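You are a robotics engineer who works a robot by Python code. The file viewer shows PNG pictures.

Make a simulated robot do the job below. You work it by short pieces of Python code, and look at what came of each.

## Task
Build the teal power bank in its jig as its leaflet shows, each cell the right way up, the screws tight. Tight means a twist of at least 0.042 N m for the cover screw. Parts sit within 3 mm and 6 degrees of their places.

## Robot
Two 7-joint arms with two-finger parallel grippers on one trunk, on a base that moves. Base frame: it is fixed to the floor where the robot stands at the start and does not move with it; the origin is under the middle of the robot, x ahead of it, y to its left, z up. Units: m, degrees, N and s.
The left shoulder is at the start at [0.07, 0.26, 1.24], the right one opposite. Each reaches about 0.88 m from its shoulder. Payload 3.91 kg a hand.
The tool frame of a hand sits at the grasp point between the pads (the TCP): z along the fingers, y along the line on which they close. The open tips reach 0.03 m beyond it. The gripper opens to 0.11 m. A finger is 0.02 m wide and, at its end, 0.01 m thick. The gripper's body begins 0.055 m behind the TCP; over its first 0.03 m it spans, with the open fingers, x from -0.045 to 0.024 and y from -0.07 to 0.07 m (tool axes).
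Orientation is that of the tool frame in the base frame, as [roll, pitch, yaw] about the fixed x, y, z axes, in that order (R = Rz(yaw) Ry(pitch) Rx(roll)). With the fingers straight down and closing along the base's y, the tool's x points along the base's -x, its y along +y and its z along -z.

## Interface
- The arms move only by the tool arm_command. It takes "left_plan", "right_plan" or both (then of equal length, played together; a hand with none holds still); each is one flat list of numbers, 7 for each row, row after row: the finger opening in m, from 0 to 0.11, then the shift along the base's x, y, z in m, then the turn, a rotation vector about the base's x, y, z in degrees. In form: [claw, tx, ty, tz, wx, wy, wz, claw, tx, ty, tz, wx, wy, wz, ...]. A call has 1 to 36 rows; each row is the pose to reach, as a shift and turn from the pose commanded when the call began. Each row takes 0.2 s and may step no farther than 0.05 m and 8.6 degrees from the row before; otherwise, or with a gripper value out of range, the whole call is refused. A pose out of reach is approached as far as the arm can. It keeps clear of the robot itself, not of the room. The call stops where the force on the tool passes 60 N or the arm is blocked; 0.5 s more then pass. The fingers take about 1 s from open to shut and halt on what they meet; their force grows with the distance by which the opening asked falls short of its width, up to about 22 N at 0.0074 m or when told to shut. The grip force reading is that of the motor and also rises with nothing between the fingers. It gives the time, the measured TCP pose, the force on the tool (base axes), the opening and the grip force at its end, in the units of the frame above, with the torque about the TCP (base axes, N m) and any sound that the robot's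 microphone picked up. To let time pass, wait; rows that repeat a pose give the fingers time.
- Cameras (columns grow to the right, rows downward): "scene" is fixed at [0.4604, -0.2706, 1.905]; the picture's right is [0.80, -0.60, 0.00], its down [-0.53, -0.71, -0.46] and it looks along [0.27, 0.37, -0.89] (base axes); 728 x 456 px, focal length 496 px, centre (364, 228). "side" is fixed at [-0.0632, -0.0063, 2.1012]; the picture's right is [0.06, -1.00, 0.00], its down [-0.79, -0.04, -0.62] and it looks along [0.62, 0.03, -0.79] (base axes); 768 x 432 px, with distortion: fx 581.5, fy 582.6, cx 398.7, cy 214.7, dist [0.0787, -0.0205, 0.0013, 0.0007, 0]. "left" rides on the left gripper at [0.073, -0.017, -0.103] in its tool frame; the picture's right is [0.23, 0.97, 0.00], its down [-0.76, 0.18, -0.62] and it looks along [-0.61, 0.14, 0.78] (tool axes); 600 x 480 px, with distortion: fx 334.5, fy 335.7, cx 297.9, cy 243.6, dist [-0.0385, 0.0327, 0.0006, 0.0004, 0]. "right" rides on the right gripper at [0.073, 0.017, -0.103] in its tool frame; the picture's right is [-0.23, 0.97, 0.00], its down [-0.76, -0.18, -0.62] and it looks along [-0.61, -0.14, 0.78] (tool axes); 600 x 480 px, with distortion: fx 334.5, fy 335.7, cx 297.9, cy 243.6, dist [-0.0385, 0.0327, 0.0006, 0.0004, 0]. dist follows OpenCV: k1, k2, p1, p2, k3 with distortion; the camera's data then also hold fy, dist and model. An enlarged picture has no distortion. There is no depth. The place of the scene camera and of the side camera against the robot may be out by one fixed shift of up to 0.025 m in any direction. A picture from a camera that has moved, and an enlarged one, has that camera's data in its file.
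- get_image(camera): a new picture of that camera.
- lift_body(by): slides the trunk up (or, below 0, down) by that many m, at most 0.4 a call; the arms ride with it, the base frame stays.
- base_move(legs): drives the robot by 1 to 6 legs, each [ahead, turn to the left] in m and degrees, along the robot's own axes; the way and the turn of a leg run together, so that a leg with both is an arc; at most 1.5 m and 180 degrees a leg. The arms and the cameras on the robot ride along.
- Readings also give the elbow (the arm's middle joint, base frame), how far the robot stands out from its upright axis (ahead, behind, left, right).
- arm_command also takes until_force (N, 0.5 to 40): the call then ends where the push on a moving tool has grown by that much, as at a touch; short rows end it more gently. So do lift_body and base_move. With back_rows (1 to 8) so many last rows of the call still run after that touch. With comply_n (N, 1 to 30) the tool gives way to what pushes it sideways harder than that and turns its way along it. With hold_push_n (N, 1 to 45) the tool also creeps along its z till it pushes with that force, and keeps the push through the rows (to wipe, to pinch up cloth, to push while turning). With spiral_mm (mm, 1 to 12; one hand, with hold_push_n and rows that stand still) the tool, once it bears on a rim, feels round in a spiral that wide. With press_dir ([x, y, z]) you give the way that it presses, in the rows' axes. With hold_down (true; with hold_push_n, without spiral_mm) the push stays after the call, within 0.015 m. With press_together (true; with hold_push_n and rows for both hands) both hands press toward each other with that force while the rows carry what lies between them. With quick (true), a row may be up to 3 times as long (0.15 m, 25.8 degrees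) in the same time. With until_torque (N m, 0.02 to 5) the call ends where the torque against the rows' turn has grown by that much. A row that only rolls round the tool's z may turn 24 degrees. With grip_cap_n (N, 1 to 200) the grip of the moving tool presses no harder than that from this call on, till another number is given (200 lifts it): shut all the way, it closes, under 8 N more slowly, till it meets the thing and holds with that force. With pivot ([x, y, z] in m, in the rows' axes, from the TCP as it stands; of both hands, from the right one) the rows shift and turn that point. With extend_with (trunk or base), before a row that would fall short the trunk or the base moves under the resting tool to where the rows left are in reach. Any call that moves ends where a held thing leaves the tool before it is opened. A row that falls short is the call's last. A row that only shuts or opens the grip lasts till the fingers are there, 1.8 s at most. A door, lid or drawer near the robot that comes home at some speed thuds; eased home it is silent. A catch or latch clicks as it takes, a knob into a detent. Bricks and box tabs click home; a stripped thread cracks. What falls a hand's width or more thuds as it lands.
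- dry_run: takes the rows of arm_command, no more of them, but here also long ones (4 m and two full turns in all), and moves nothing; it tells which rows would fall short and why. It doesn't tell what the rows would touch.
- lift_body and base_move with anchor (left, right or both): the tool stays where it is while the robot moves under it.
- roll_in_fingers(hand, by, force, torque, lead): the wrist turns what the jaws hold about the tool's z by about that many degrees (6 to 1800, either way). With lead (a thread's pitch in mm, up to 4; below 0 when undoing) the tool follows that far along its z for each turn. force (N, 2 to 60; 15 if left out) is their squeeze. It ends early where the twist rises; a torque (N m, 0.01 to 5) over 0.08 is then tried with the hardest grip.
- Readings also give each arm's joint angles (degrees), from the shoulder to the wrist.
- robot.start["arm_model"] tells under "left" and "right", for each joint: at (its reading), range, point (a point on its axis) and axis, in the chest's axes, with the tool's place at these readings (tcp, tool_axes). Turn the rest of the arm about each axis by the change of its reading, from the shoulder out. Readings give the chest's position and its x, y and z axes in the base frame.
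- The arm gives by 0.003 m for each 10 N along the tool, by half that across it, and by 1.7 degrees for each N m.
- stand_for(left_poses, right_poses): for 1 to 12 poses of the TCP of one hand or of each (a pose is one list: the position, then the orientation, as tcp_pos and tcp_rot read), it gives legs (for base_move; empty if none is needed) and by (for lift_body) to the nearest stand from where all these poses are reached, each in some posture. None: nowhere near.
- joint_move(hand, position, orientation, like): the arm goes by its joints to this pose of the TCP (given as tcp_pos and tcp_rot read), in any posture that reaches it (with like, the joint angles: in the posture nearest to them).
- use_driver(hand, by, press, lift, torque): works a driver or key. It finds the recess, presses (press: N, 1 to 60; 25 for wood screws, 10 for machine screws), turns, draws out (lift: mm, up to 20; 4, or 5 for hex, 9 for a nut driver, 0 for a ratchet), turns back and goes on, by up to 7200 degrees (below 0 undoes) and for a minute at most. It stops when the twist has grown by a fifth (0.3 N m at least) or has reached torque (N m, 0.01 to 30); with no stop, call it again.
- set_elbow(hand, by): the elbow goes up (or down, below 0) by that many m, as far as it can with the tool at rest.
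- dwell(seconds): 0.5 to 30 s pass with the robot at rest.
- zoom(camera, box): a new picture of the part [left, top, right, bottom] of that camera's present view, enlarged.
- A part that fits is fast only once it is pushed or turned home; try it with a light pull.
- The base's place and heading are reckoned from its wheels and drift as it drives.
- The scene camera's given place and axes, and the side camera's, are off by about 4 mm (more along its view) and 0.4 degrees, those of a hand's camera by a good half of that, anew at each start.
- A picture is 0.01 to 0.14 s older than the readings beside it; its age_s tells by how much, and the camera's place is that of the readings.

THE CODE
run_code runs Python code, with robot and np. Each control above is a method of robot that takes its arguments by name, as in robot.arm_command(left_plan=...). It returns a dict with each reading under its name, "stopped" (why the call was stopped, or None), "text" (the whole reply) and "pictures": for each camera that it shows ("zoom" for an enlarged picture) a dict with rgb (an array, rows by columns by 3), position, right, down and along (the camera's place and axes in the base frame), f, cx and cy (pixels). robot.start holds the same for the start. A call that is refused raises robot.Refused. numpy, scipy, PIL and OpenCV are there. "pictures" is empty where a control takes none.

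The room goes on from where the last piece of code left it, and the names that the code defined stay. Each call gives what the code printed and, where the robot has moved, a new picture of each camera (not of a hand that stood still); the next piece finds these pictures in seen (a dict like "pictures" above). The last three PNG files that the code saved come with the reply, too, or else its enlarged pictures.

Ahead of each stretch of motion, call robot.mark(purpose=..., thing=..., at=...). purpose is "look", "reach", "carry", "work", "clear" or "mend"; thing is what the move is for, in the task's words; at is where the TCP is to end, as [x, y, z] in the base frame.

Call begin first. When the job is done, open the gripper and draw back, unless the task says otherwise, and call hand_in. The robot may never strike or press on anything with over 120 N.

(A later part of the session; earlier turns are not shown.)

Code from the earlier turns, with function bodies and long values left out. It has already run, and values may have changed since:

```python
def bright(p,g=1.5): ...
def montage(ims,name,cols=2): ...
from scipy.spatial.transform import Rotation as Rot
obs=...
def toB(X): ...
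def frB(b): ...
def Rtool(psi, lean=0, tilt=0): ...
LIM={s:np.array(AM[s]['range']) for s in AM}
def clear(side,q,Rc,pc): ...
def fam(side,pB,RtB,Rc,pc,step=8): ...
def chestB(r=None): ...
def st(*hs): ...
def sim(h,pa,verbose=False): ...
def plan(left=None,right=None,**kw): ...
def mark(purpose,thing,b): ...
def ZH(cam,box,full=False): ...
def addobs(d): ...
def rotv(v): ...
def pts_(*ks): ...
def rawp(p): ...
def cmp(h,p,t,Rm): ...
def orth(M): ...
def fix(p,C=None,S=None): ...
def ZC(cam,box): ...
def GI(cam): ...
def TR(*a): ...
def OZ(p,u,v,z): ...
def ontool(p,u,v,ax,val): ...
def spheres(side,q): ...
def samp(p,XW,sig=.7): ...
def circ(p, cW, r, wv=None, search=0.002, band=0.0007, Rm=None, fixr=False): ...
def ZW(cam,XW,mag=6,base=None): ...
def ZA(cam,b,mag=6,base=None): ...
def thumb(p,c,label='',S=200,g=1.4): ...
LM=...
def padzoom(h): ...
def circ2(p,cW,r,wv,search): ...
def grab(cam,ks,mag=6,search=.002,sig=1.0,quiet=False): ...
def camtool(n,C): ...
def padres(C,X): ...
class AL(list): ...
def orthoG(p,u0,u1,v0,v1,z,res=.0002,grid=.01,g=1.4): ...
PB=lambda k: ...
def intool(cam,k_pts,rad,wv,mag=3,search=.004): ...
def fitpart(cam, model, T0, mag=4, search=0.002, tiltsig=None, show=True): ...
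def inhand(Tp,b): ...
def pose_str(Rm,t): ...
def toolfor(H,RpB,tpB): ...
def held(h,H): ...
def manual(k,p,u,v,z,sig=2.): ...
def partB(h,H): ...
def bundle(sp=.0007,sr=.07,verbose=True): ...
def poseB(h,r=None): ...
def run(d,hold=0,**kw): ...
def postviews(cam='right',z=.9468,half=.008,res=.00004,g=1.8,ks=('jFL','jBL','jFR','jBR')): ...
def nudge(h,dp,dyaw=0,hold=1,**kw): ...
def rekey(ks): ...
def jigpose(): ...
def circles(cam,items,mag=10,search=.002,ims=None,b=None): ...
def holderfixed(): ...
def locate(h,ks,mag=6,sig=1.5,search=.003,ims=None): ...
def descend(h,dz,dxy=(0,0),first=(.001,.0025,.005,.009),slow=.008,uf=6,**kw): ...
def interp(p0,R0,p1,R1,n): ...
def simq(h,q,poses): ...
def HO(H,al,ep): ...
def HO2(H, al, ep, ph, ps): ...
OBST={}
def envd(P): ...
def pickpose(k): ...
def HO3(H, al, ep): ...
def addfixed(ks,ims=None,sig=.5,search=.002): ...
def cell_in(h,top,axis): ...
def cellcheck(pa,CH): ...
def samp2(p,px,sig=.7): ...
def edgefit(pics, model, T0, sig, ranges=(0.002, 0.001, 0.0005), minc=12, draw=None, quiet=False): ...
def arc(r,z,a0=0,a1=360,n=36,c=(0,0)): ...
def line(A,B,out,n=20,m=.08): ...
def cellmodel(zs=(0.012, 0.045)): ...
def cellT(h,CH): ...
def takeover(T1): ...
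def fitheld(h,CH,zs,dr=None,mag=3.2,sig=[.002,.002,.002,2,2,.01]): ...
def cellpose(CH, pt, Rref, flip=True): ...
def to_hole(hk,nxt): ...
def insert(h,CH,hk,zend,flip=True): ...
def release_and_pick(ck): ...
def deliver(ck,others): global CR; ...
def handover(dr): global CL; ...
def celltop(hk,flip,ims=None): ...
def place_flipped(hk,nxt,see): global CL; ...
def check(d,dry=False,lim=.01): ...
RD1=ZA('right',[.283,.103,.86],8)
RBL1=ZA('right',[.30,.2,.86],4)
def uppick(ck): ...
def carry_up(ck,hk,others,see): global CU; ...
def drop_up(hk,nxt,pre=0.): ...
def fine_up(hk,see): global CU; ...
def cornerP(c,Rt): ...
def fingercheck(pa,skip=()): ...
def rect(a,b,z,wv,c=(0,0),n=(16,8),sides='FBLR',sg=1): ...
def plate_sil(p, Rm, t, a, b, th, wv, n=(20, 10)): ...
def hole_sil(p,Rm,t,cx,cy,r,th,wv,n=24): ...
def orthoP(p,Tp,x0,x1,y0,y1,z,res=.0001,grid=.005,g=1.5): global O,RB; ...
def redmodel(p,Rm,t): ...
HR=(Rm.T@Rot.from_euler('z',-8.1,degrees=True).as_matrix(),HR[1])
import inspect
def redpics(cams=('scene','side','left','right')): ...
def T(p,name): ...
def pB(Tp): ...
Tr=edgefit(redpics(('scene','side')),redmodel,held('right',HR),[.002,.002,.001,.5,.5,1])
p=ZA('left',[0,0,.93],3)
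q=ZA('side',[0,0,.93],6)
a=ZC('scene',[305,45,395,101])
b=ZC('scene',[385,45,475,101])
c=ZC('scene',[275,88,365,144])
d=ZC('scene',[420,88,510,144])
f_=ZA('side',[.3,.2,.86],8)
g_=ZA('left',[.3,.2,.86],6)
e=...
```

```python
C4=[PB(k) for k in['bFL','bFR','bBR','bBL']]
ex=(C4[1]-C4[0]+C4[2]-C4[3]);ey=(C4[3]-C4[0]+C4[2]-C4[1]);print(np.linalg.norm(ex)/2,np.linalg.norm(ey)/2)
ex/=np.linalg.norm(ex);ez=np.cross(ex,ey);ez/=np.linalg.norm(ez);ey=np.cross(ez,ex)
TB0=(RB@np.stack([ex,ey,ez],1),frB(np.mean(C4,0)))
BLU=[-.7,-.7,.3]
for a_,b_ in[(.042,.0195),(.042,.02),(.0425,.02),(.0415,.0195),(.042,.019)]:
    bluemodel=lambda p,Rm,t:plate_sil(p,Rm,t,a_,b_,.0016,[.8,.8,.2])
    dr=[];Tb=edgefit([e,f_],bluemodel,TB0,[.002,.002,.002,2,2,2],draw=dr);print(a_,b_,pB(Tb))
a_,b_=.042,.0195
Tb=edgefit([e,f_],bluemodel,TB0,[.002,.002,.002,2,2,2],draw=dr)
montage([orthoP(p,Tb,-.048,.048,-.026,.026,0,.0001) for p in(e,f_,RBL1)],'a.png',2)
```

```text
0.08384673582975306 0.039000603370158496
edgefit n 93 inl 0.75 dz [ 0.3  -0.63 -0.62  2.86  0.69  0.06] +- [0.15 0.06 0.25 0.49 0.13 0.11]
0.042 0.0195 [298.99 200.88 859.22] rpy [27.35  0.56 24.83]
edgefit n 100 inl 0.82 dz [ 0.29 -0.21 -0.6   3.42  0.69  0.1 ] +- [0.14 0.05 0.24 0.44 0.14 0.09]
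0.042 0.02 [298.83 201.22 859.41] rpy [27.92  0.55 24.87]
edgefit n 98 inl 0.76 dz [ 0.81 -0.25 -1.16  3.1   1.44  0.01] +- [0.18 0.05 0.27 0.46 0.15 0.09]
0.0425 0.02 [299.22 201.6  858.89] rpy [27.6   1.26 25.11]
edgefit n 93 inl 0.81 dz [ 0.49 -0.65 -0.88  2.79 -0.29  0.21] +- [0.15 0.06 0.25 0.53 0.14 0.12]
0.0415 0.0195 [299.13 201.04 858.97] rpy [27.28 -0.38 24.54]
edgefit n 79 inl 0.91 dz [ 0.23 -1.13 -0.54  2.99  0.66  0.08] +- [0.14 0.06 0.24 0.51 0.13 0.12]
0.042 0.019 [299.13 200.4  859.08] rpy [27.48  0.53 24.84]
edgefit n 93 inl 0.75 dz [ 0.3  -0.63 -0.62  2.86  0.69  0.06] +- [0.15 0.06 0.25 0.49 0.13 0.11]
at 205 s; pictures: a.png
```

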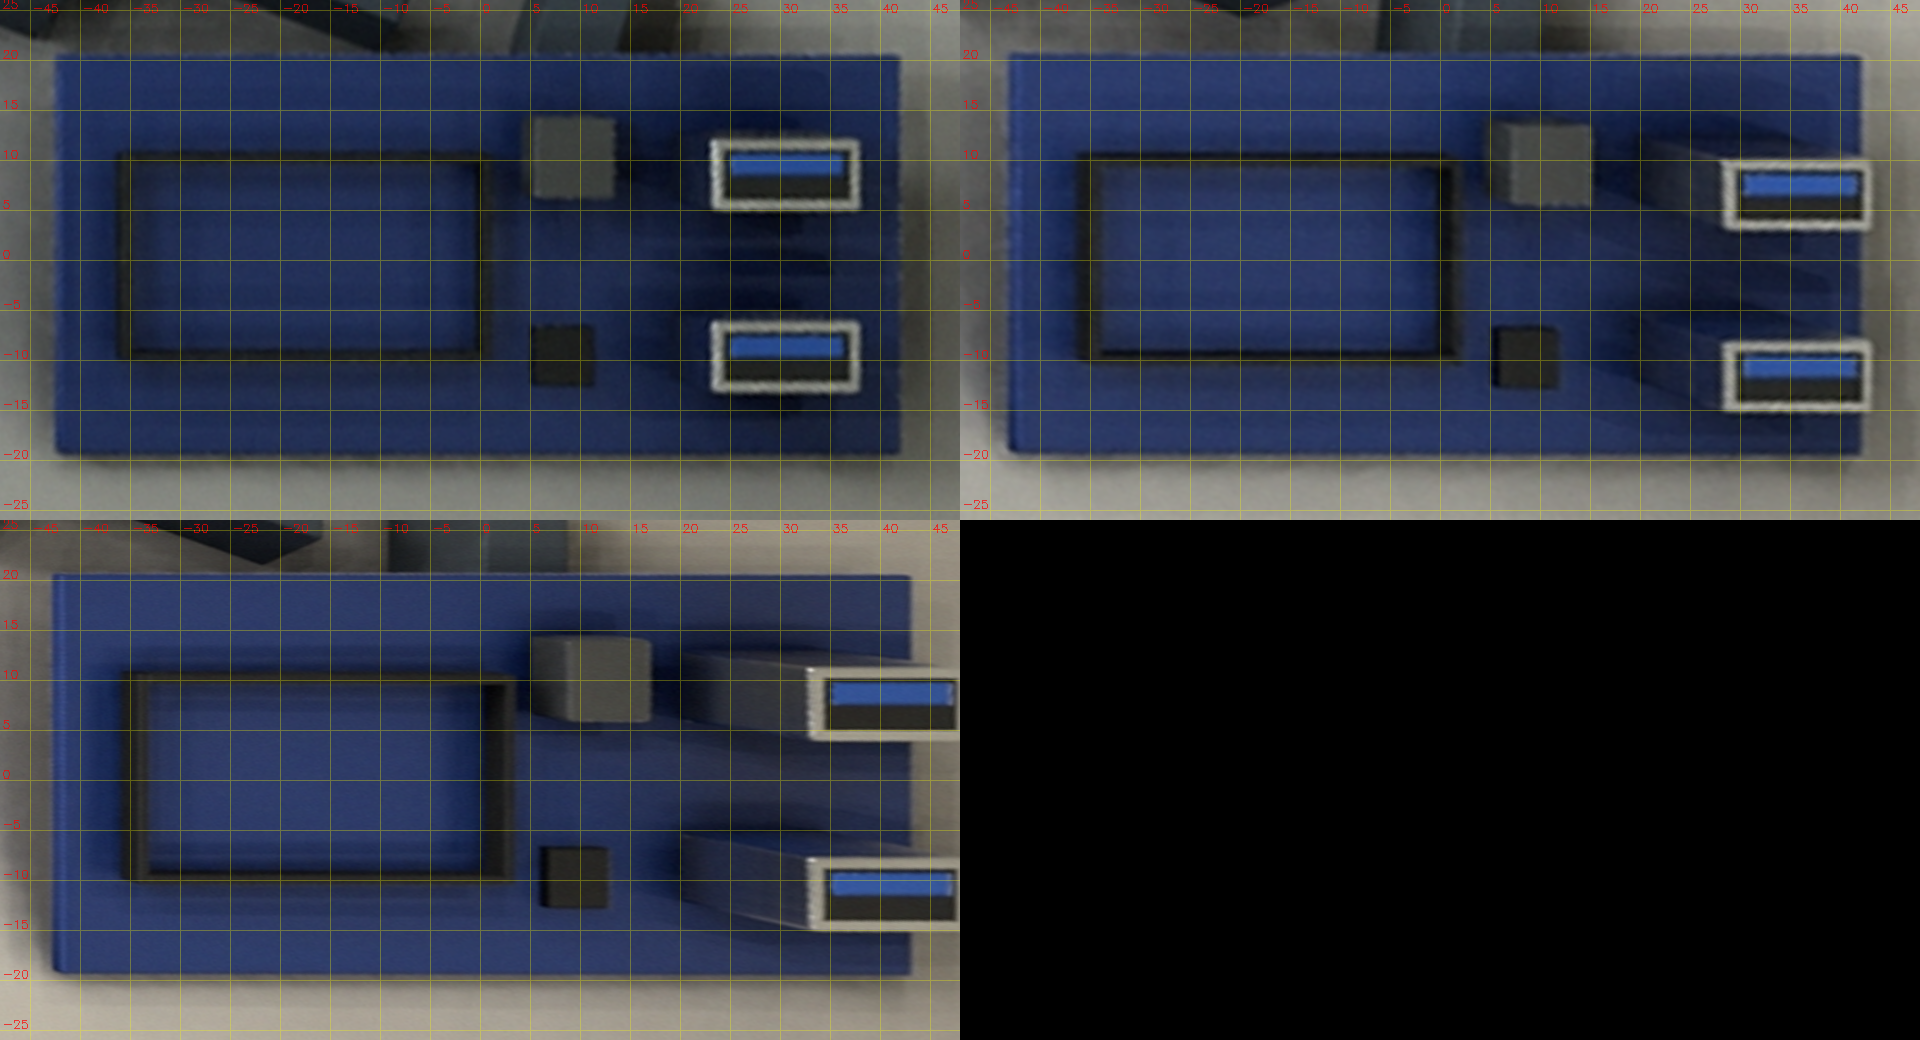

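```python
print(LIM['right'])
Rc,pc=chestB()
def fams(h,p,Rm,dz=0,n=6,cp=None):
    Rc,pc=cp or chestB();pc=pc+[0,0,dz];F=fam(h,p,Rm,Rc,pc,8)
    if not F: print('  none');return
    for i in sorted(set(np.linspace(0,len(F)-1,n).astype(int))):
        c=clear(h,F[i],Rc,pc);print('  ',np.round(F[i]).astype(int).tolist(),int(c[0]*1e3),c[1])
ob=OBST.pop('blue')
cB=np.array([.2989,.2012,.8594])
for psi,lean in[(114.8,-27),(-65.2,27)]:
    Rm=Rtool(psi,lean);print(psi,lean);fams('right',cB-Rm[:,2]*.026,Rm)
for psi in(90,-90):
    Rm=Rtool(psi,0);print('jig',psi);fams('right',np.array([.001,0,.937])-Rm[:,2]*.026,Rm)
OBST['blue']=ob
```

```text
[[ -66.  170.]
 [ -23.  147.]
 [-147.  147.]
 [   2.  144.]
 [ -84.   84.]
 [-115.  115.]
 [-172.  172.]]
114.8 -27
   [94, 21, -73, 41, -82, 1, -118] 12 wall:j5
   [99, 23, -89, 47, -74, 13, -111] 27 wall:j5
   [104, 23, -104, 53, -63, 23, -101] 40 wall:j5
   [109, 23, -119, 58, -51, 30, -91] 43 wall:j6
   [113, 21, -133, 62, -37, 35, -81] 40 wall:j6
   [117, 19, -146, 65, -22, 38, -69] 38 wall:j6
-65.2 27
   [117, 19, -143, 64, -25, 37, 108] 38 wall:j6
   [114, 21, -134, 63, -35, 35, 101] 40 wall:j6
   [109, 23, -121, 59, -49, 30, 90] 43 wall:j6
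   [104, 23, -106, 54, -62, 24, 80] 42 wall:j5
   [99, 23, -91, 48, -73, 14, 71] 29 wall:j5
   [95, 21, -75, 42, -81, 3, 62] 14 wall:j5
jig 90
   [123, 7, -95, 104, -80, 32, -15] 68 jFR:body
   [129, 6, -104, 105, -69, 35, -13] 68 jFR:body
   [135, 4, -113, 107, -58, 38, -10] 68 jFR:body
   [143, 1, -125, 108, -41, 41, -5] 68 jFR:body
   [148, -3, -133, 109, -29, 43, -1] 68 jFR:body
   [154, -9, -145, 109, -11, 44, 5] 68 jFR:body
jig -90
   [124, 7, -96, 104, -79, 32, 165] 68 jBR:body
   [127, 6, -101, 105, -74, 34, 166] 68 jBR:body
   [130, 6, -105, 105, -68, 36, 168] 68 jBR:body
   [133, 5, -109, 106, -63, 37, 169] 68 jBR:body
at 205 s; pictures: none, as the robot has not moved
```

```python
RgB=Rtool(114.8,-27);nB=-RgB[:,2]
p0,R0=poseB('right')
pre=cB+nB*(.026+.03)
Rmid=Rtool(150,-38)
d=plan(right=[(p0+[.003,0,.035],R0,.085,.02),(np.array([.16,.075,.99]),Rmid,.1),(pre+nB*.03+[-.02,-.01,0],RgB,.106),(pre,RgB,.106,.025)])
check(d,dry=True);fingercheck(d['right'])
print(nB,pre)
```

```text
sim right 15 rows, worst (0.014, 'wall:elbow', 4) end q [ 118.   22. -138.   66.  -33.   37.  -77.] unreached []
arms (0.277, 'body', 'cam', 0)
dry: every row is in reach
finger clearance (0.003, 'blue', 14)
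[ 0.1904 -0.4121  0.891 ] [0.3096 0.1781 0.9093]
at 205 s; pictures: scene, side
```

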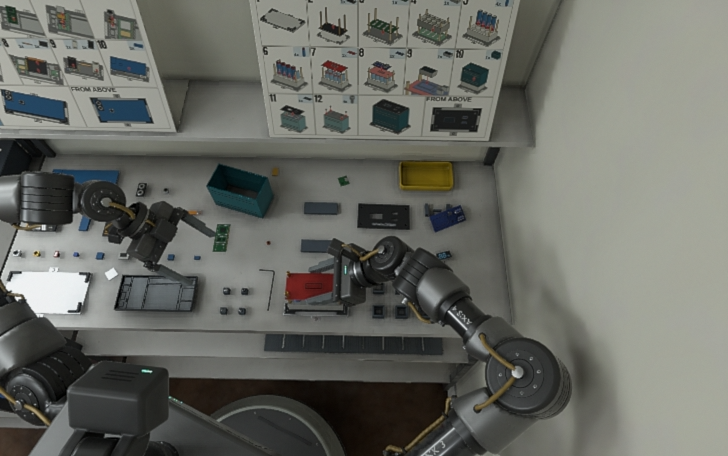

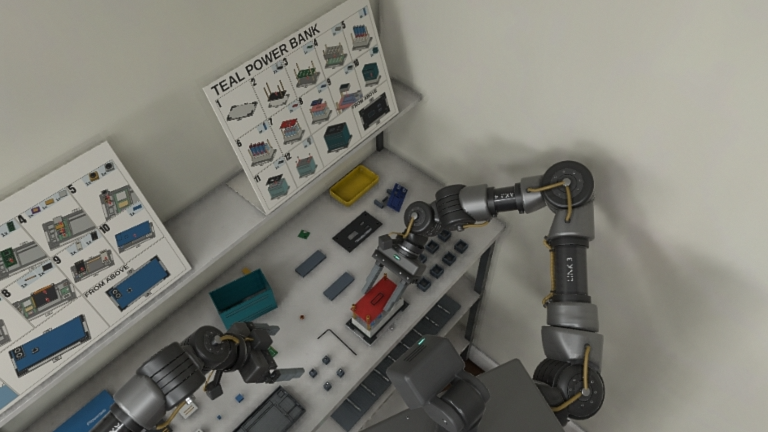

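```python
d=plan(right=[(p0+[.002,0,.035],Rtool(180,-46),.085,.02),(np.array([.07,.06,.995]),Rtool(158,-28),.1),(pre+nB*.04+[-.04,-.01,.005],Rtool(120,-27),.106),(pre,RgB,.106,.025)])
check(d,dry=True,lim=.018);fingercheck(d['right'],skip=('blue',))
mark('clear','red board',p0+[0,0,.035])
r=run({'right':[(p0,R0,.075)]})
mark('reach','blue board',cB+nB*.026)
d=plan(right=[(p0+[.002,0,.035],Rtool(180,-46),.085,.02),(np.array([.07,.06,.995]),Rtool(158,-28),.1),(pre+nB*.04+[-.04,-.01,.005],Rtool(120,-27),.106),(pre,RgB,.106,.025)])
r=run(d);st('right')
```

```text
sim right 16 rows, worst (0.023, 'wall:elbow', 0) end q [ 119.   22. -138.   66.  -32.   37.  -76.] unreached []
arms (0.272, 'body', 'cam', 1)
dry: every row is in reach
finger clearance (0.007, 'inh6', 0)
right tcp [309.6 178.1 909.4] tip [303.8 190.4 882.6] psi/lean/tilt [114.73 -26.9    0.08] w 0.1056 g 0.1 F [0.5, -1.0, -0.1] M [0.0, 0.04, -0.01] 
   q [114.8, 24.0, -126.4, 62.7, -45.6, 33.8, -85.7] clr 0.037 wall:j6
   t 209.7 stopped None chest [-0.206 -0.392  1.028]
at 210 s; pictures: scene, right, side
```

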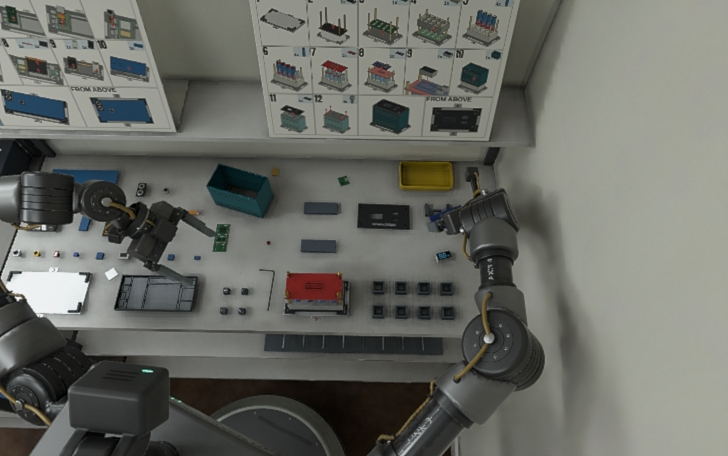

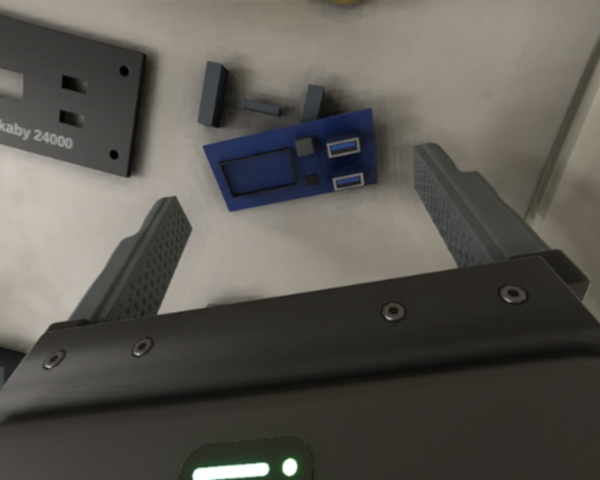

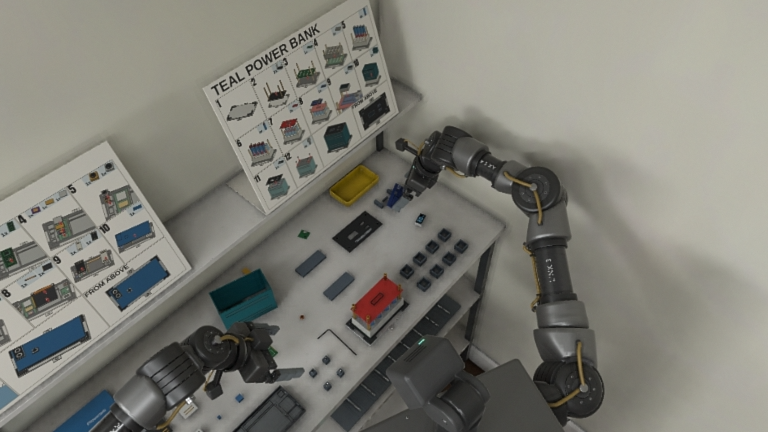

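```python
print({k:LM.get(k) for k in['cBR','cFR']})
locate('right',['cBR','cFR'],mag=5)
RB2=ZA('right',cB,2.6)
def bluemodel(p,Rm,t,hu=.0116,xu=.0258):
    o=plate_sil(p,Rm,t,.0422,.02,.0016,[.8,.8,.2])
    return o
dr=[]
Tb2=edgefit([e,f_,RB2],bluemodel,Tb,[.002,.002,.002,2,2,2],draw=dr);print(pB(Tb2))
Tb3=edgefit([RB2],bluemodel,Tb,[.002,.002,.002,2,2,2]);print(pB(Tb3))
montage([orthoP(p,Tb2,-.048,.048,-.026,.026,z,.0001) for z in(0,.0116) for p in(RB2,e)],'a.png',2)
DS=ZA('scene',[.283,.103,.858],10);DD=ZA('side',[.283,.103,.858],10)
montage([orthoG(p,.258,.308,.083,.123,z,.00008,.005,1.6) for z in(.8605,) for p in(DS,DD,RD1)],'b.png',3)
RS=ZA('scene',[0,0,.93],8);RDd=ZA('side',[0,0,.93],8)
redfree=lambda p,Rm,t:plate_sil(p,Rm,t,.0579,.0289,.0016,[-1,.7,.7])
TRed=edgefit([RS,RDd],redfree,(RB.copy(),frB(np.array([.001,0,.9296]))),[.002,.002,.001,.5,.5,1]);print('red',pB(TRed))
montage([orthoG(p,-.025,.025,-.012,.012,z,.00006,.002,2) for z in(.9296,.9336) for p in(RS,RDd)],'c.png',2)
```

```text
{'cBR': None, 'cFR': None}
Traceback (most recent call last):
  File "code106", line 2, in <module>
    locate('right',['cBR','cFR'],mag=5)
    ~~~~~~^^^^^^^^^^^^^^^^^^^^^^^^^^^^^
  File "code57", line 23, in locate
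    for k,o in zip(ks,circles(h,[(PT[k],*LM[k]) for k in ks],mag,search,ims)):
                                         ~~^^^
KeyError: 'cBR'
at 210 s; pictures: none, as the robot has not moved
```

```python
print(LM)
RB2=ZA('right',cB,2.6)
def bluemodel(p,Rm,t):
    return plate_sil(p,Rm,t,.0422,.02,.0016,[.8,.8,.2])
dr=[]
Tb2=edgefit([e,f_,RB2],bluemodel,Tb,[.002,.002,.002,2,2,2],draw=dr);print(pB(Tb2))
Tb3=edgefit([RB2],bluemodel,Tb,[.002,.002,.002,2,2,2]);print(pB(Tb3))
montage([orthoP(p,Tb2,-.048,.048,-.026,.026,z,.0001) for z in(0,.0116) for p in(RB2,e)],'a.png',2)
DS=ZA('scene',[.283,.103,.858],10);DD=ZA('side',[.283,.103,.858],10)
montage([orthoG(p,.258,.308,.083,.123,z,.00008,.005,1.6) for z in(.8605,) for p in(DS,DD,RD1)],'b.png',3)
RS=ZA('scene',[0,0,.93],8);RDd=ZA('side',[0,0,.93],8)
redfree=lambda p,Rm,t:plate_sil(p,Rm,t,.0579,.0289,.0016,[-1,.7,.7])
TRed=edgefit([RS,RDd],redfree,(RB.copy(),frB(np.array([.001,0,.9296]))),[.002,.002,.001,.5,.5,1]);print('red',pB(TRed))
montage([orthoG(p,-.025,.025,-.012,.012,z,.00006,.002,2) for z in(.9296,.9336) for p in(RS,RDd)],'c.png',2)
```

```text
{'c0': (0.004, [1, -0.7, -0.7]), 'c1': (0.004, [1, -0.7, -0.7]), 'c2': (0.004, [1, -0.7, -0.7]), 'c3': (0.004, [1, -0.7, -0.7]), 'c4': (0.004, [1, -0.7, -0.7]), 'c5': (0.004, [1, -0.7, -0.7]), 'c6': (0.004, [1, -0.7, -0.7]), 'c7': (0.004, [1, -0.7, -0.7]), 'pBL': (0.0016, [1, 0.7, 0]), 'pBR': (0.0016, [1, 0.7, 0]), 'pFL': (0.0016, [1, 0.7, 0]), 'pFR': (0.0016, [1, 0.7, 0]), 'gp0B': (0.006, [-1, 0.5, -0.5]), 'gp0F': (0.006, [-1, 0.5, -0.5]), 'gp3B': (0.006, [-1, 0.5, -0.5]), 'gp3F': (0.006, [-1, 0.5, -0.5]), 'boltF': (0.0035, None), 'boltB': (0.0038, None), 'orange': (0.003, [1, 0, -1]), 'sFL': (0.0035, [-1, -1, -1]), 'sFR': (0.0035, [-1, -1, -1]), 'sBL': (0.0035, [-1, -1, -1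]), 'sBR': (0.0035, [-1, -1, -1]), 'jFL': (0.00175, [1, 0.7, 0]), 'jBL': (0.00175, [1, 0.7, 0]), 'jFR': (0.00175, [1, 0.7, 0]), 'jBR': (0.00175, [1, 0.7, 0]), 'hc0': (0.0098, [1, 1, 1]), 'hc3': (0.0098, [1, 1, 1]), 'hc4': (0.0098, [1, 1, 1]), 'hc7': (0.0098, [1, 1, 1]), 'n0B': (0.006, [-1, 0.5, -0.5]), 'n0F': (0.006, [-1, 0.5, -0.5]), 'n2B': (0.006, [-1, 0.5, -0.5]), 'n2F': (0.006, [-1, 0.5, -0.5]), 'n3B': (0.006, [-1, 0.5, -0.5]), 'n1B': (0.006, [-1, 0.5, -0.5]), 'h0': (0.0098, [1, 1, 1]), 'h1': (0.0098, [1, 1, 1]), 'h2': (0.0098, [1, 1, 1]), 'h3': (0.0098, [1, 1, 1]), 'h4': (0.0098, [1, 1, 1]), 'h5': (0.0098, [1, 1, 1]), 'h6': (0.0098, [1, 1, 1]), 'h7': (0.0098, [1, 1, 1])}
edgefit n 145 inl 0.71 dz [-0.07  0.39  0.18  0.4   0.36  0.03] +- [0.05 0.04 0.09 0.28 0.14 0.08]
[298.82 201.1  859.56] rpy [27.75  0.86 25.03]
edgefit n 45 inl 0.96 dz [-0.44 -0.03 -0.2  -0.02 -0.55 -0.02] +- [0.08 0.12 0.25 0.27 0.42 0.2 ]
[298.56 200.76 859.03] rpy [27.33  0.08 24.56]
edgefit n 116 inl 0.95 dz [-0.97 -0.57  0.18 -0.53  0.22  0.29] +- [0.05 0.07 0.17 0.15 0.14 0.07]
red [  0.03  -0.57 929.78] rpy [-0.53  0.22  0.28]
at 210 s; pictures: a.png, b.png, c.png
```

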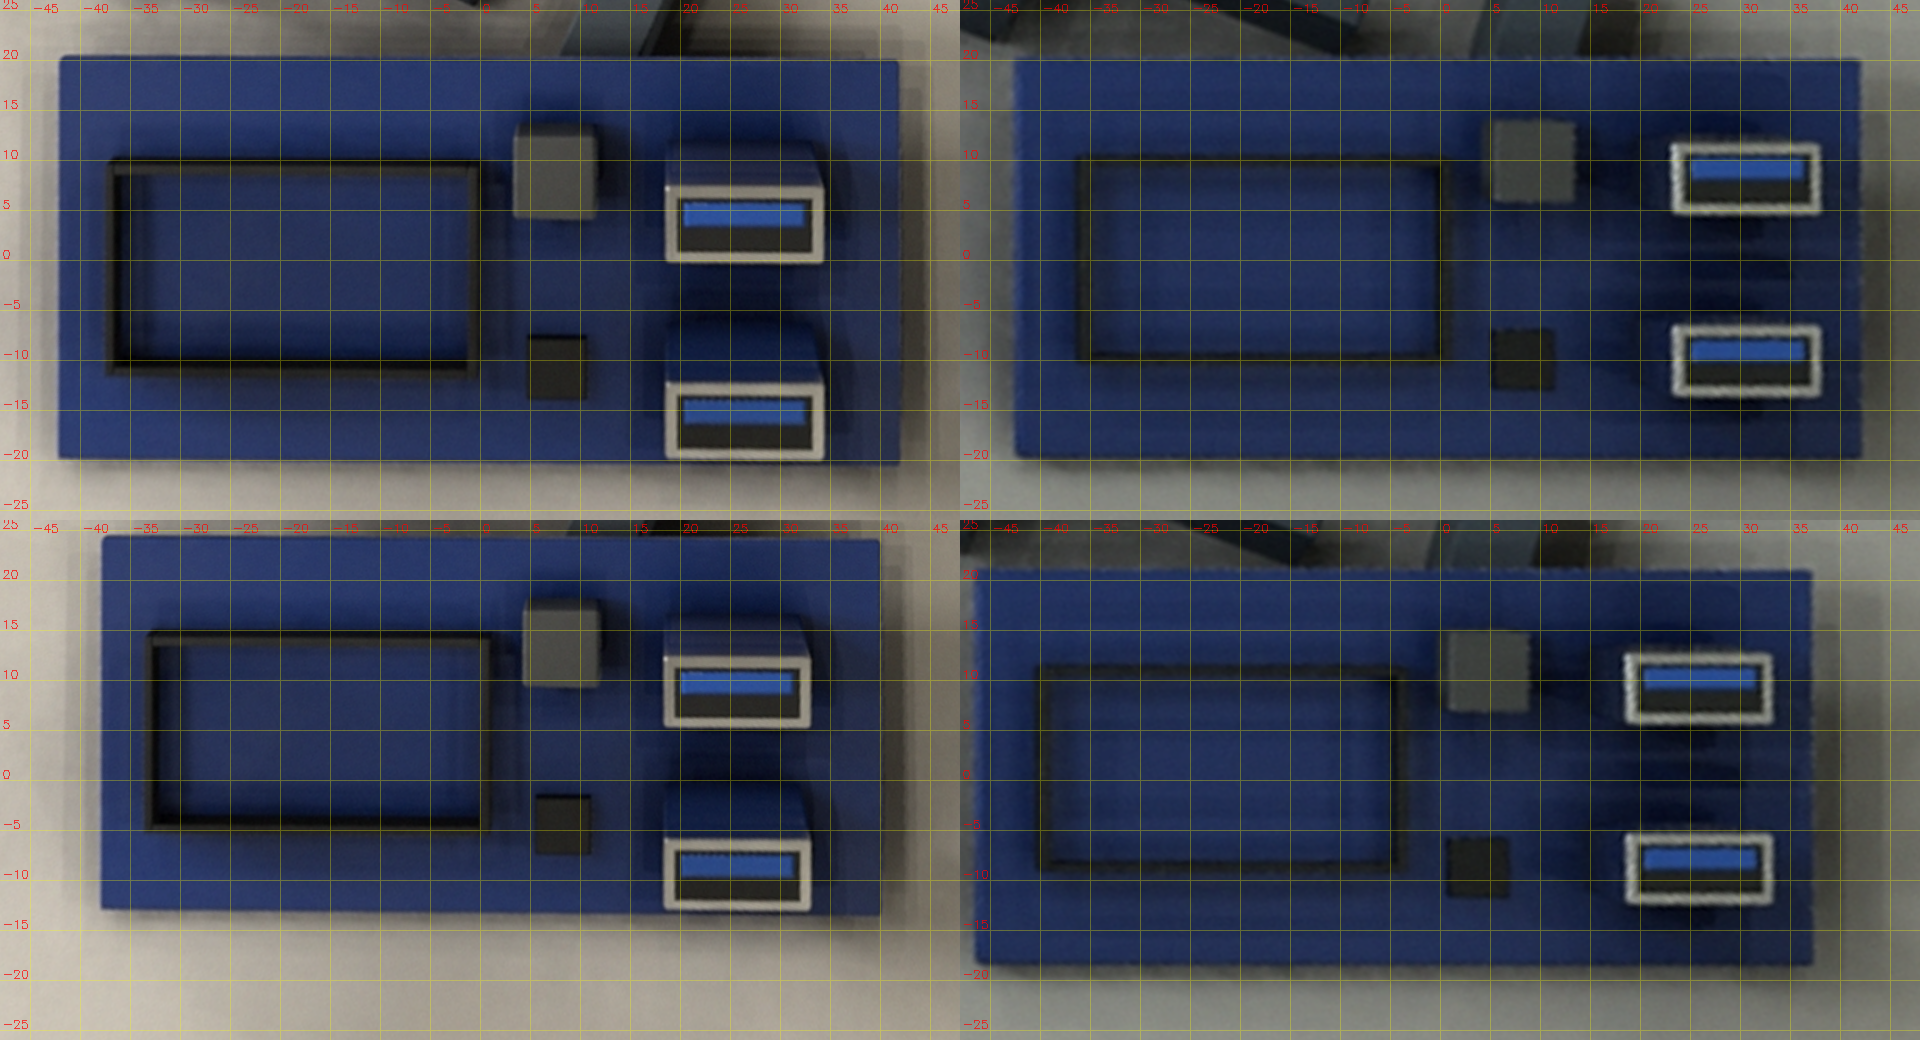

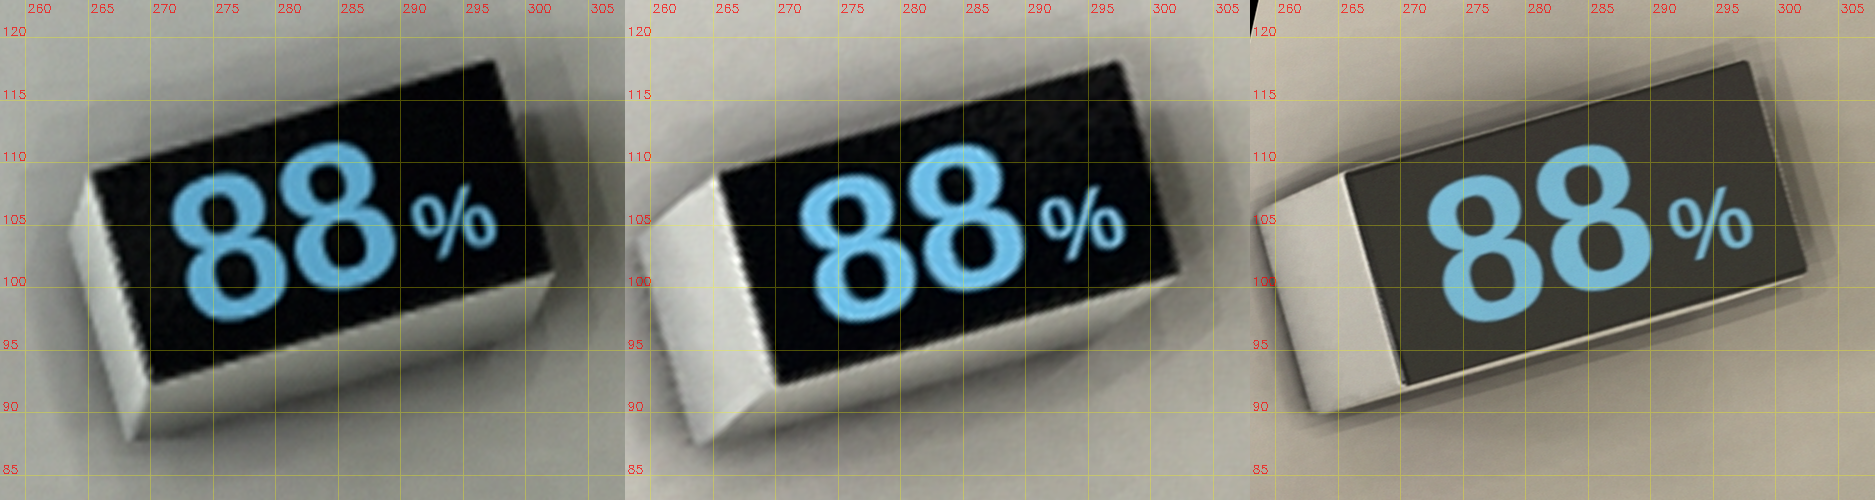

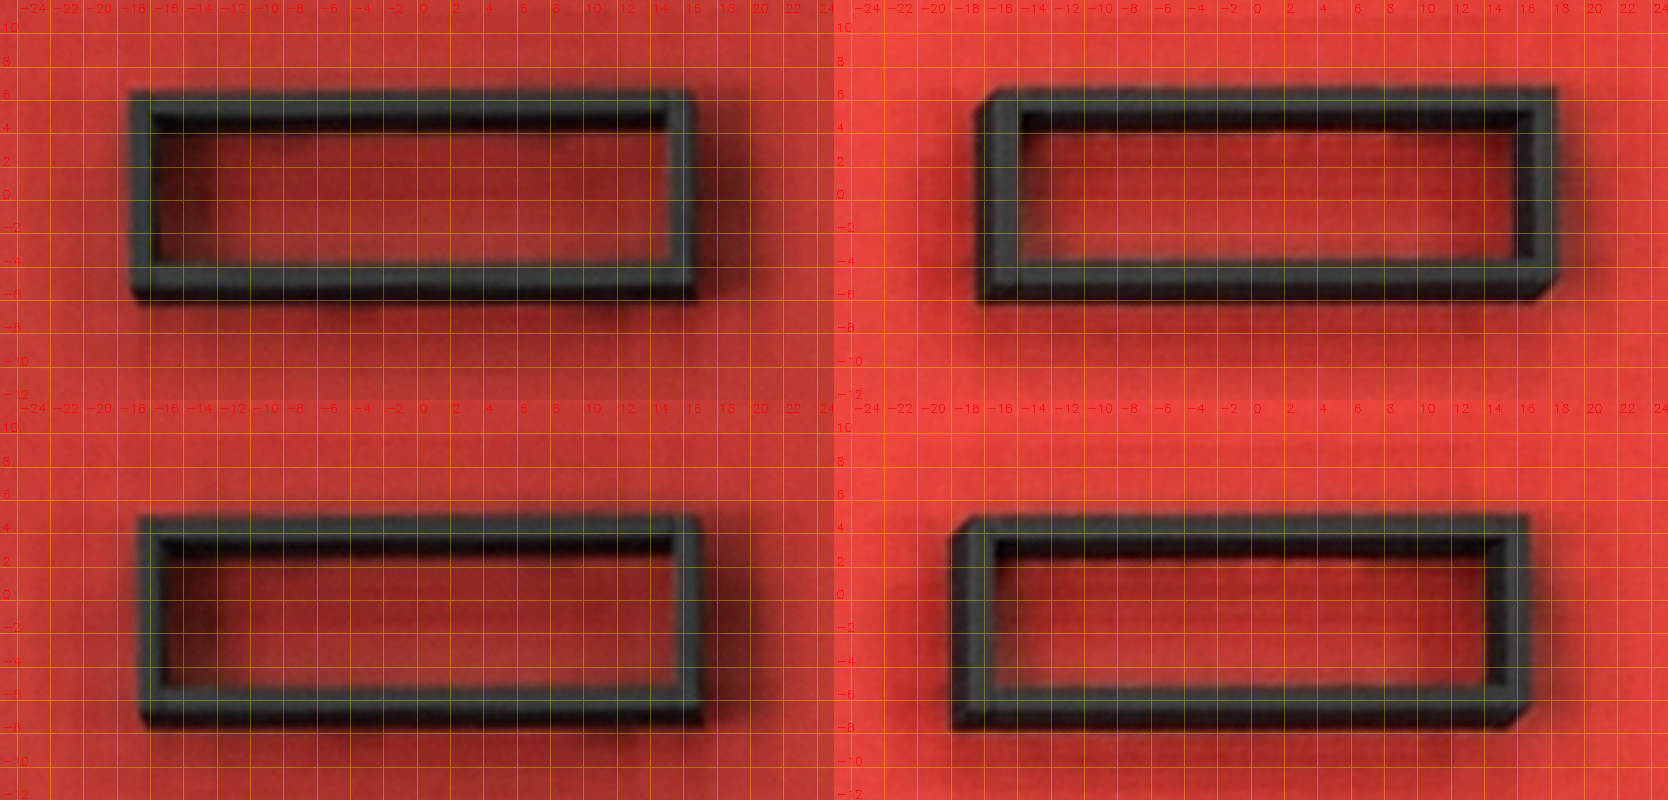

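```python
CS=ZA('scene',[.148,.207,.853],7);CD=ZA('side',[.148,.207,.853],7);CR=ZA('right',[.185,.207,.853],2.5)
for k in['cBL','cBR','cFR','cFL']: print(k,np.round(PB(k)*1e3,1))
Cc=[PB(k) for k in['cFL','cFR','cBR','cBL']];cC=np.mean(Cc,0);dd=Cc[1]-Cc[0]+Cc[2]-Cc[3];yC=np.degrees(np.arctan2(dd[1],dd[0]));print(cC,yC)
TC0=(RB@Rot.from_euler('z',yC,degrees=True).as_matrix(),frB(cC))
montage([orthoP(p,TC0,-.066,.066,-.036,.036,0,.00014,.005,2.2) for p in(CS,CD,CR)],'a.png',2)
```

```text
cBL [ 93.4 229.5 856. ]
cBR [199.4 227.9 855.8]
cFR [198.7 183.8 855.9]
cFL [ 92.6 185.5 856. ]
[0.146  0.2067 0.8559] -0.8856137525468137
at 210 s; pictures: a.png
```

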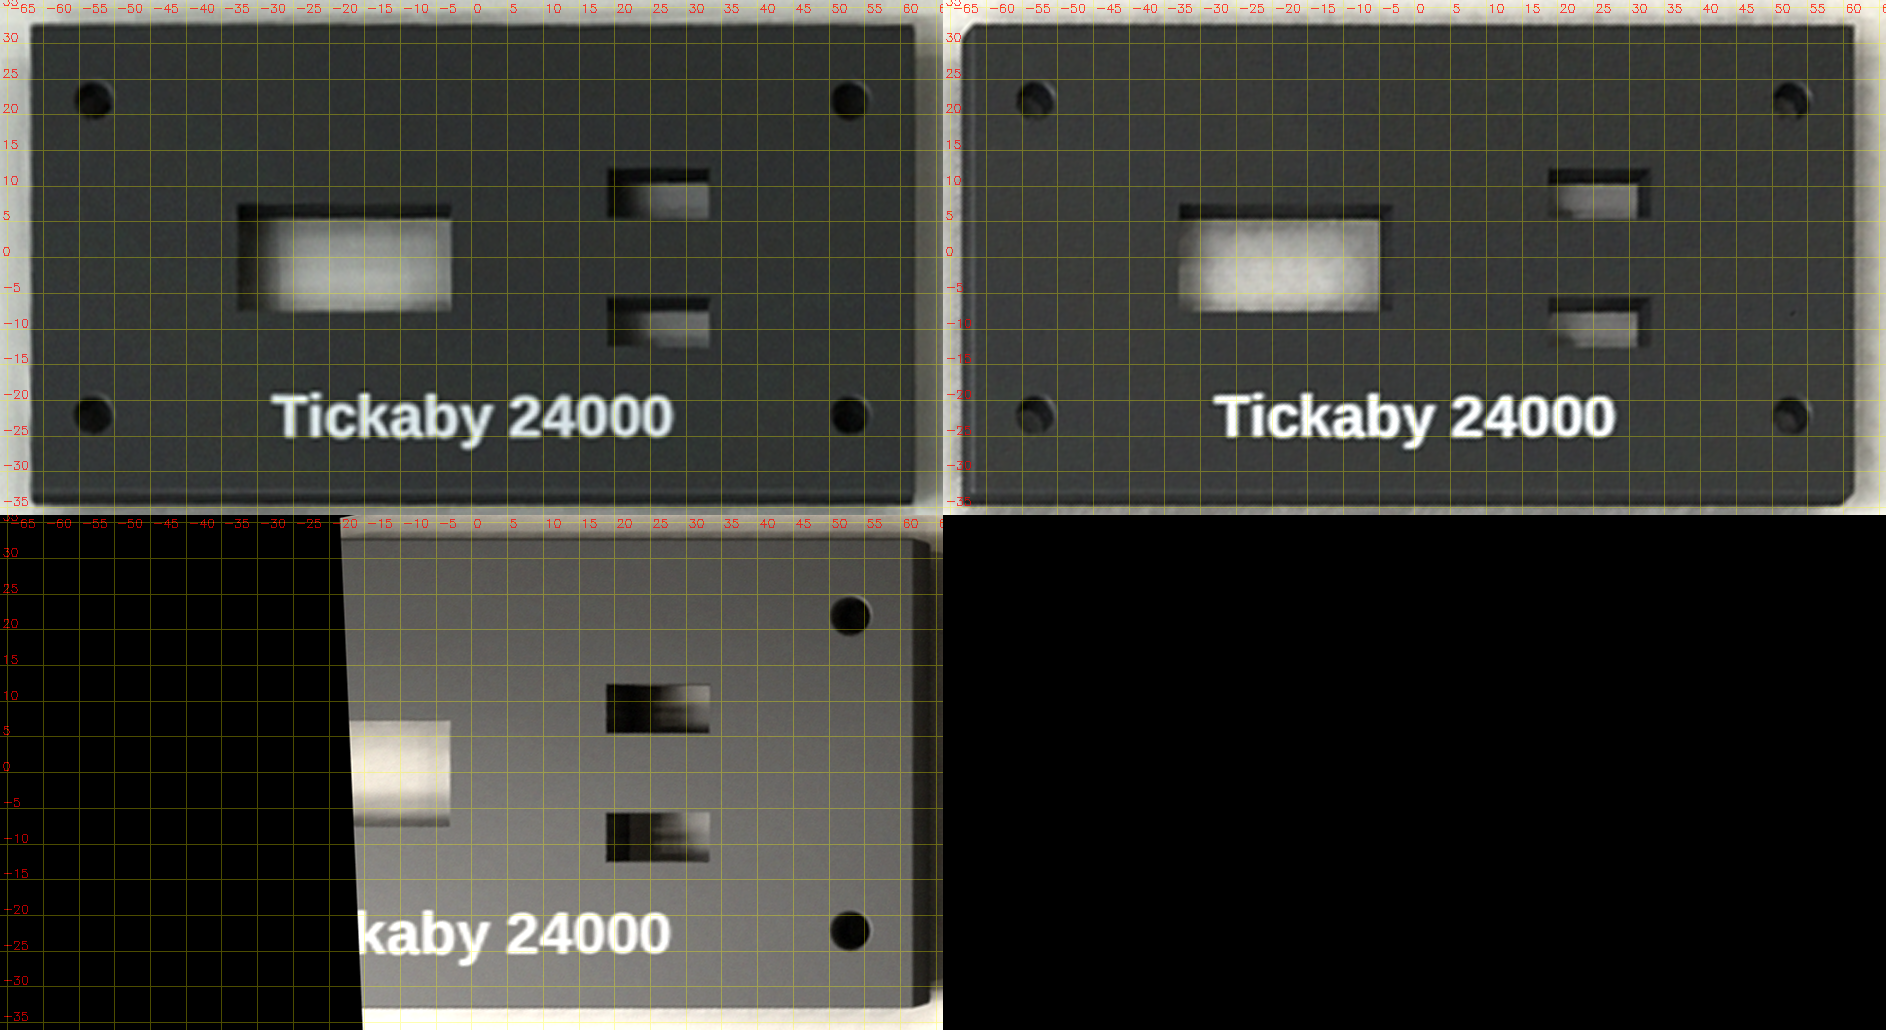

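```python
cB=toB(Tb3[1]);RpB=Rot.from_euler('xyz',[27.3,0.1,24.65],degrees=True).as_matrix()
RgB=Rtool(114.65,-27.3);nB=RpB[:,2]
gB=cB+RpB@[0,.0018,.03-.0036]
print(gB,[np.round((gB+RgB@[x,y,.031])[2]*1e3,1) for x in(-.0097,.0097) for y in(-.05,.05)])
mark('reach','blue board',gB)
r=run({'right':[(gB+nB*z,RgB,w) for z,w in((.022,.102),(.012,.098),(.005,.096),(.0015,.096),(0,.096))]},until_force=6,hold=1)
st('right')
RB3=ZA('right',cB,1.8)
Tb4=edgefit([RB3],bluemodel,Tb3,[.002,.002,.001,1,1,1]);print(pB(Tb4))
p,Rm=poseB('right');print('board in tool',np.round(Rm.T@(toB(Tb4[1])-p)*1e3,2))
montage([bright(RB3,1.5),bright(ZA('side',cB,8),1.5)],'a.png',2)
```

```text
[0.303  0.1912 0.8833] [np.float64(851.3), np.float64(851.3), np.float64(860.2), np.float64(860.2)]
right tcp [302.6 191.2 883.1] tip [296.9 203.7 856.4] psi/lean/tilt [114.79 -27.3   -0.16] w 0.0965 g 0.0 F [-0.4, 0.1, -0.2] M [-0.02, 0.03, -0.04] 
   q [111.5, 22.6, -125.9, 61.0, -43.6, 32.1, -85.4] clr 0.042 blue:body
   t 211.4 stopped None chest [-0.206 -0.392  1.028]
edgefit n 50 inl 0.90 dz [-0.01 -0.33 -0.61  0.36 -0.07 -0.09] +- [0.11 0.12 0.22 0.27 0.4  0.22]
[298.56 200.75 858.34] rpy [27.68  0.06 24.44]
board in tool [-2.17  0.28 26.72]
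at 211 s; pictures: scene, right, side, a.png
```

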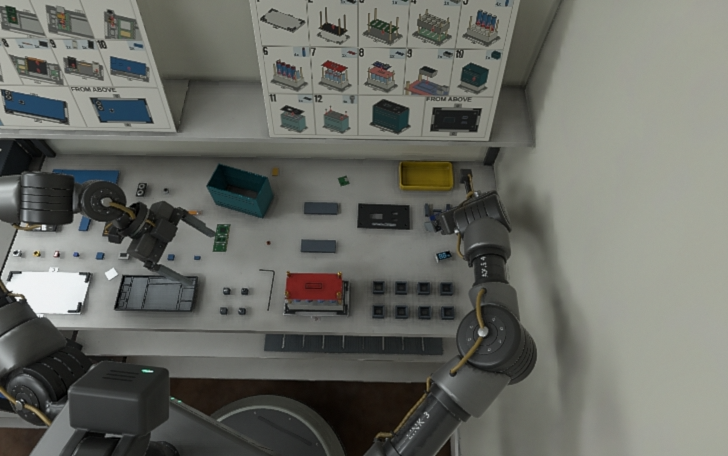

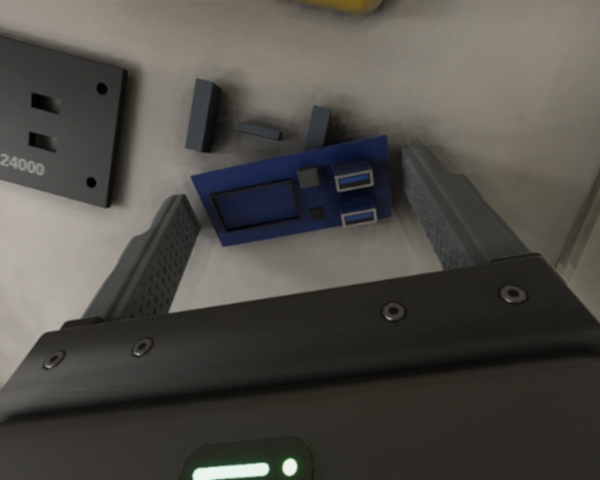

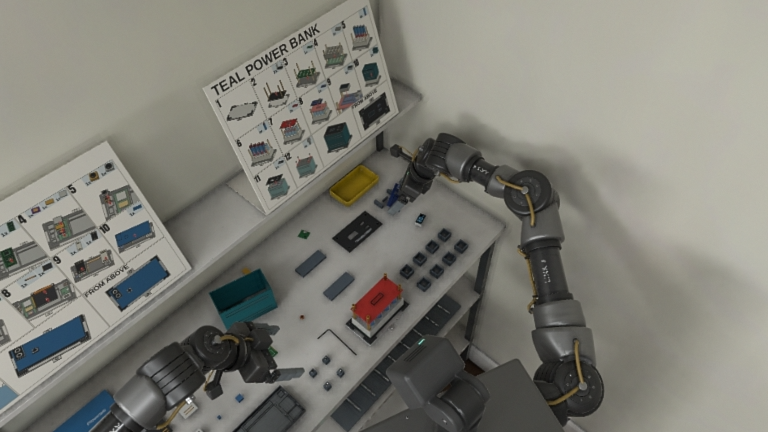

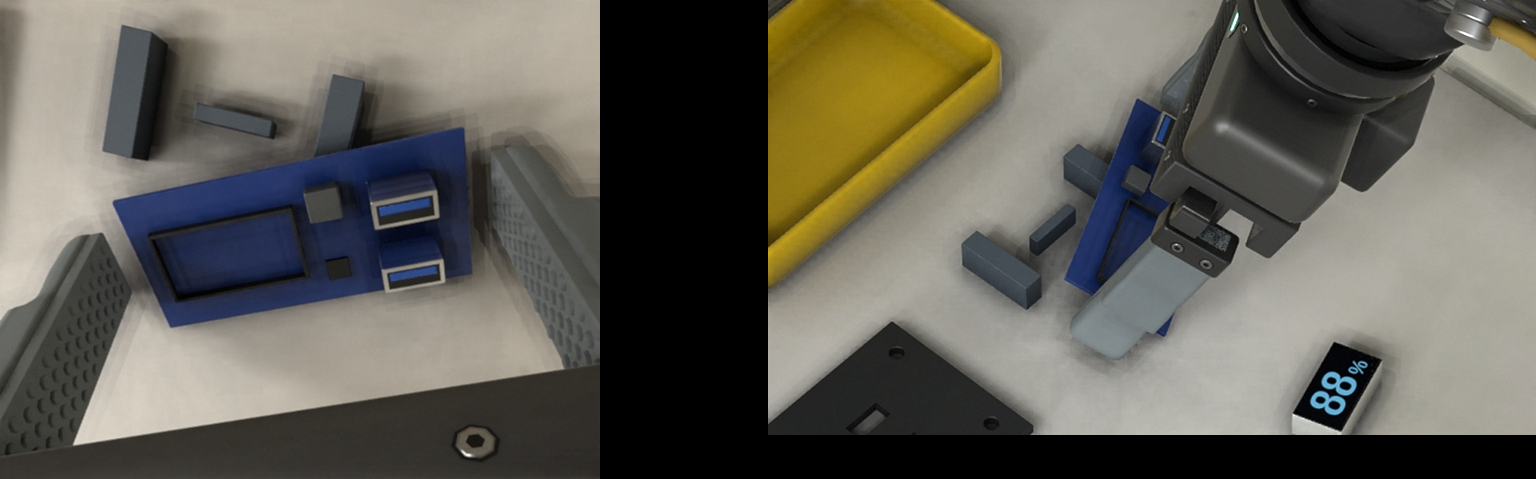

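```python
p,Rm=poseB('right')
r=run({'right':[(p,Rm,.087),(p,Rm,.072)]},hold=2)
st('right')
b=GI('right');RB4=ZA('right',cB,1.8,b)
Tb5=edgefit([RB4],bluemodel,Tb4,[.002,.002,.001,1,1,1]);print(pB(Tb5))
HB=inhand(Tb5,b);print(np.round(HB[1]*1e3,2),np.round(HB[0],3))
montage([bright(RB4,1.5),bright(ZA('side',cB,8),1.5)],'a.png',2)
```

```text
right tcp [302.4 191.4 882.8] tip [296.7 203.9 856.1] psi/lean/tilt [114.79 -27.2   -0.16] w 0.0832 g 22.3 F [-0.4, 0.6, 0.4] M [-0.01, -0.01, -0.02] 
   q [111.5, 22.5, -126.0, 60.9, -43.6, 32.1, -85.4] clr 0.042 blue:body
   t 212.8 stopped None chest [-0.206 -0.392  1.028]
edgefit n 48 inl 0.88 dz [-0.53 -0.22 -0.05 -0.48  0.49  0.29] +- [0.11 0.14 0.24 0.29 0.41 0.24]
[298.15 200.37 858.19] rpy [27.2   0.36 24.93]
[-2.47 -0.12 25.96] [[-0.001  1.     0.001]
 [ 1.     0.001  0.01 ]
 [ 0.01   0.001 -1.   ]]
at 213 s; pictures: scene, right, side, a.png
```

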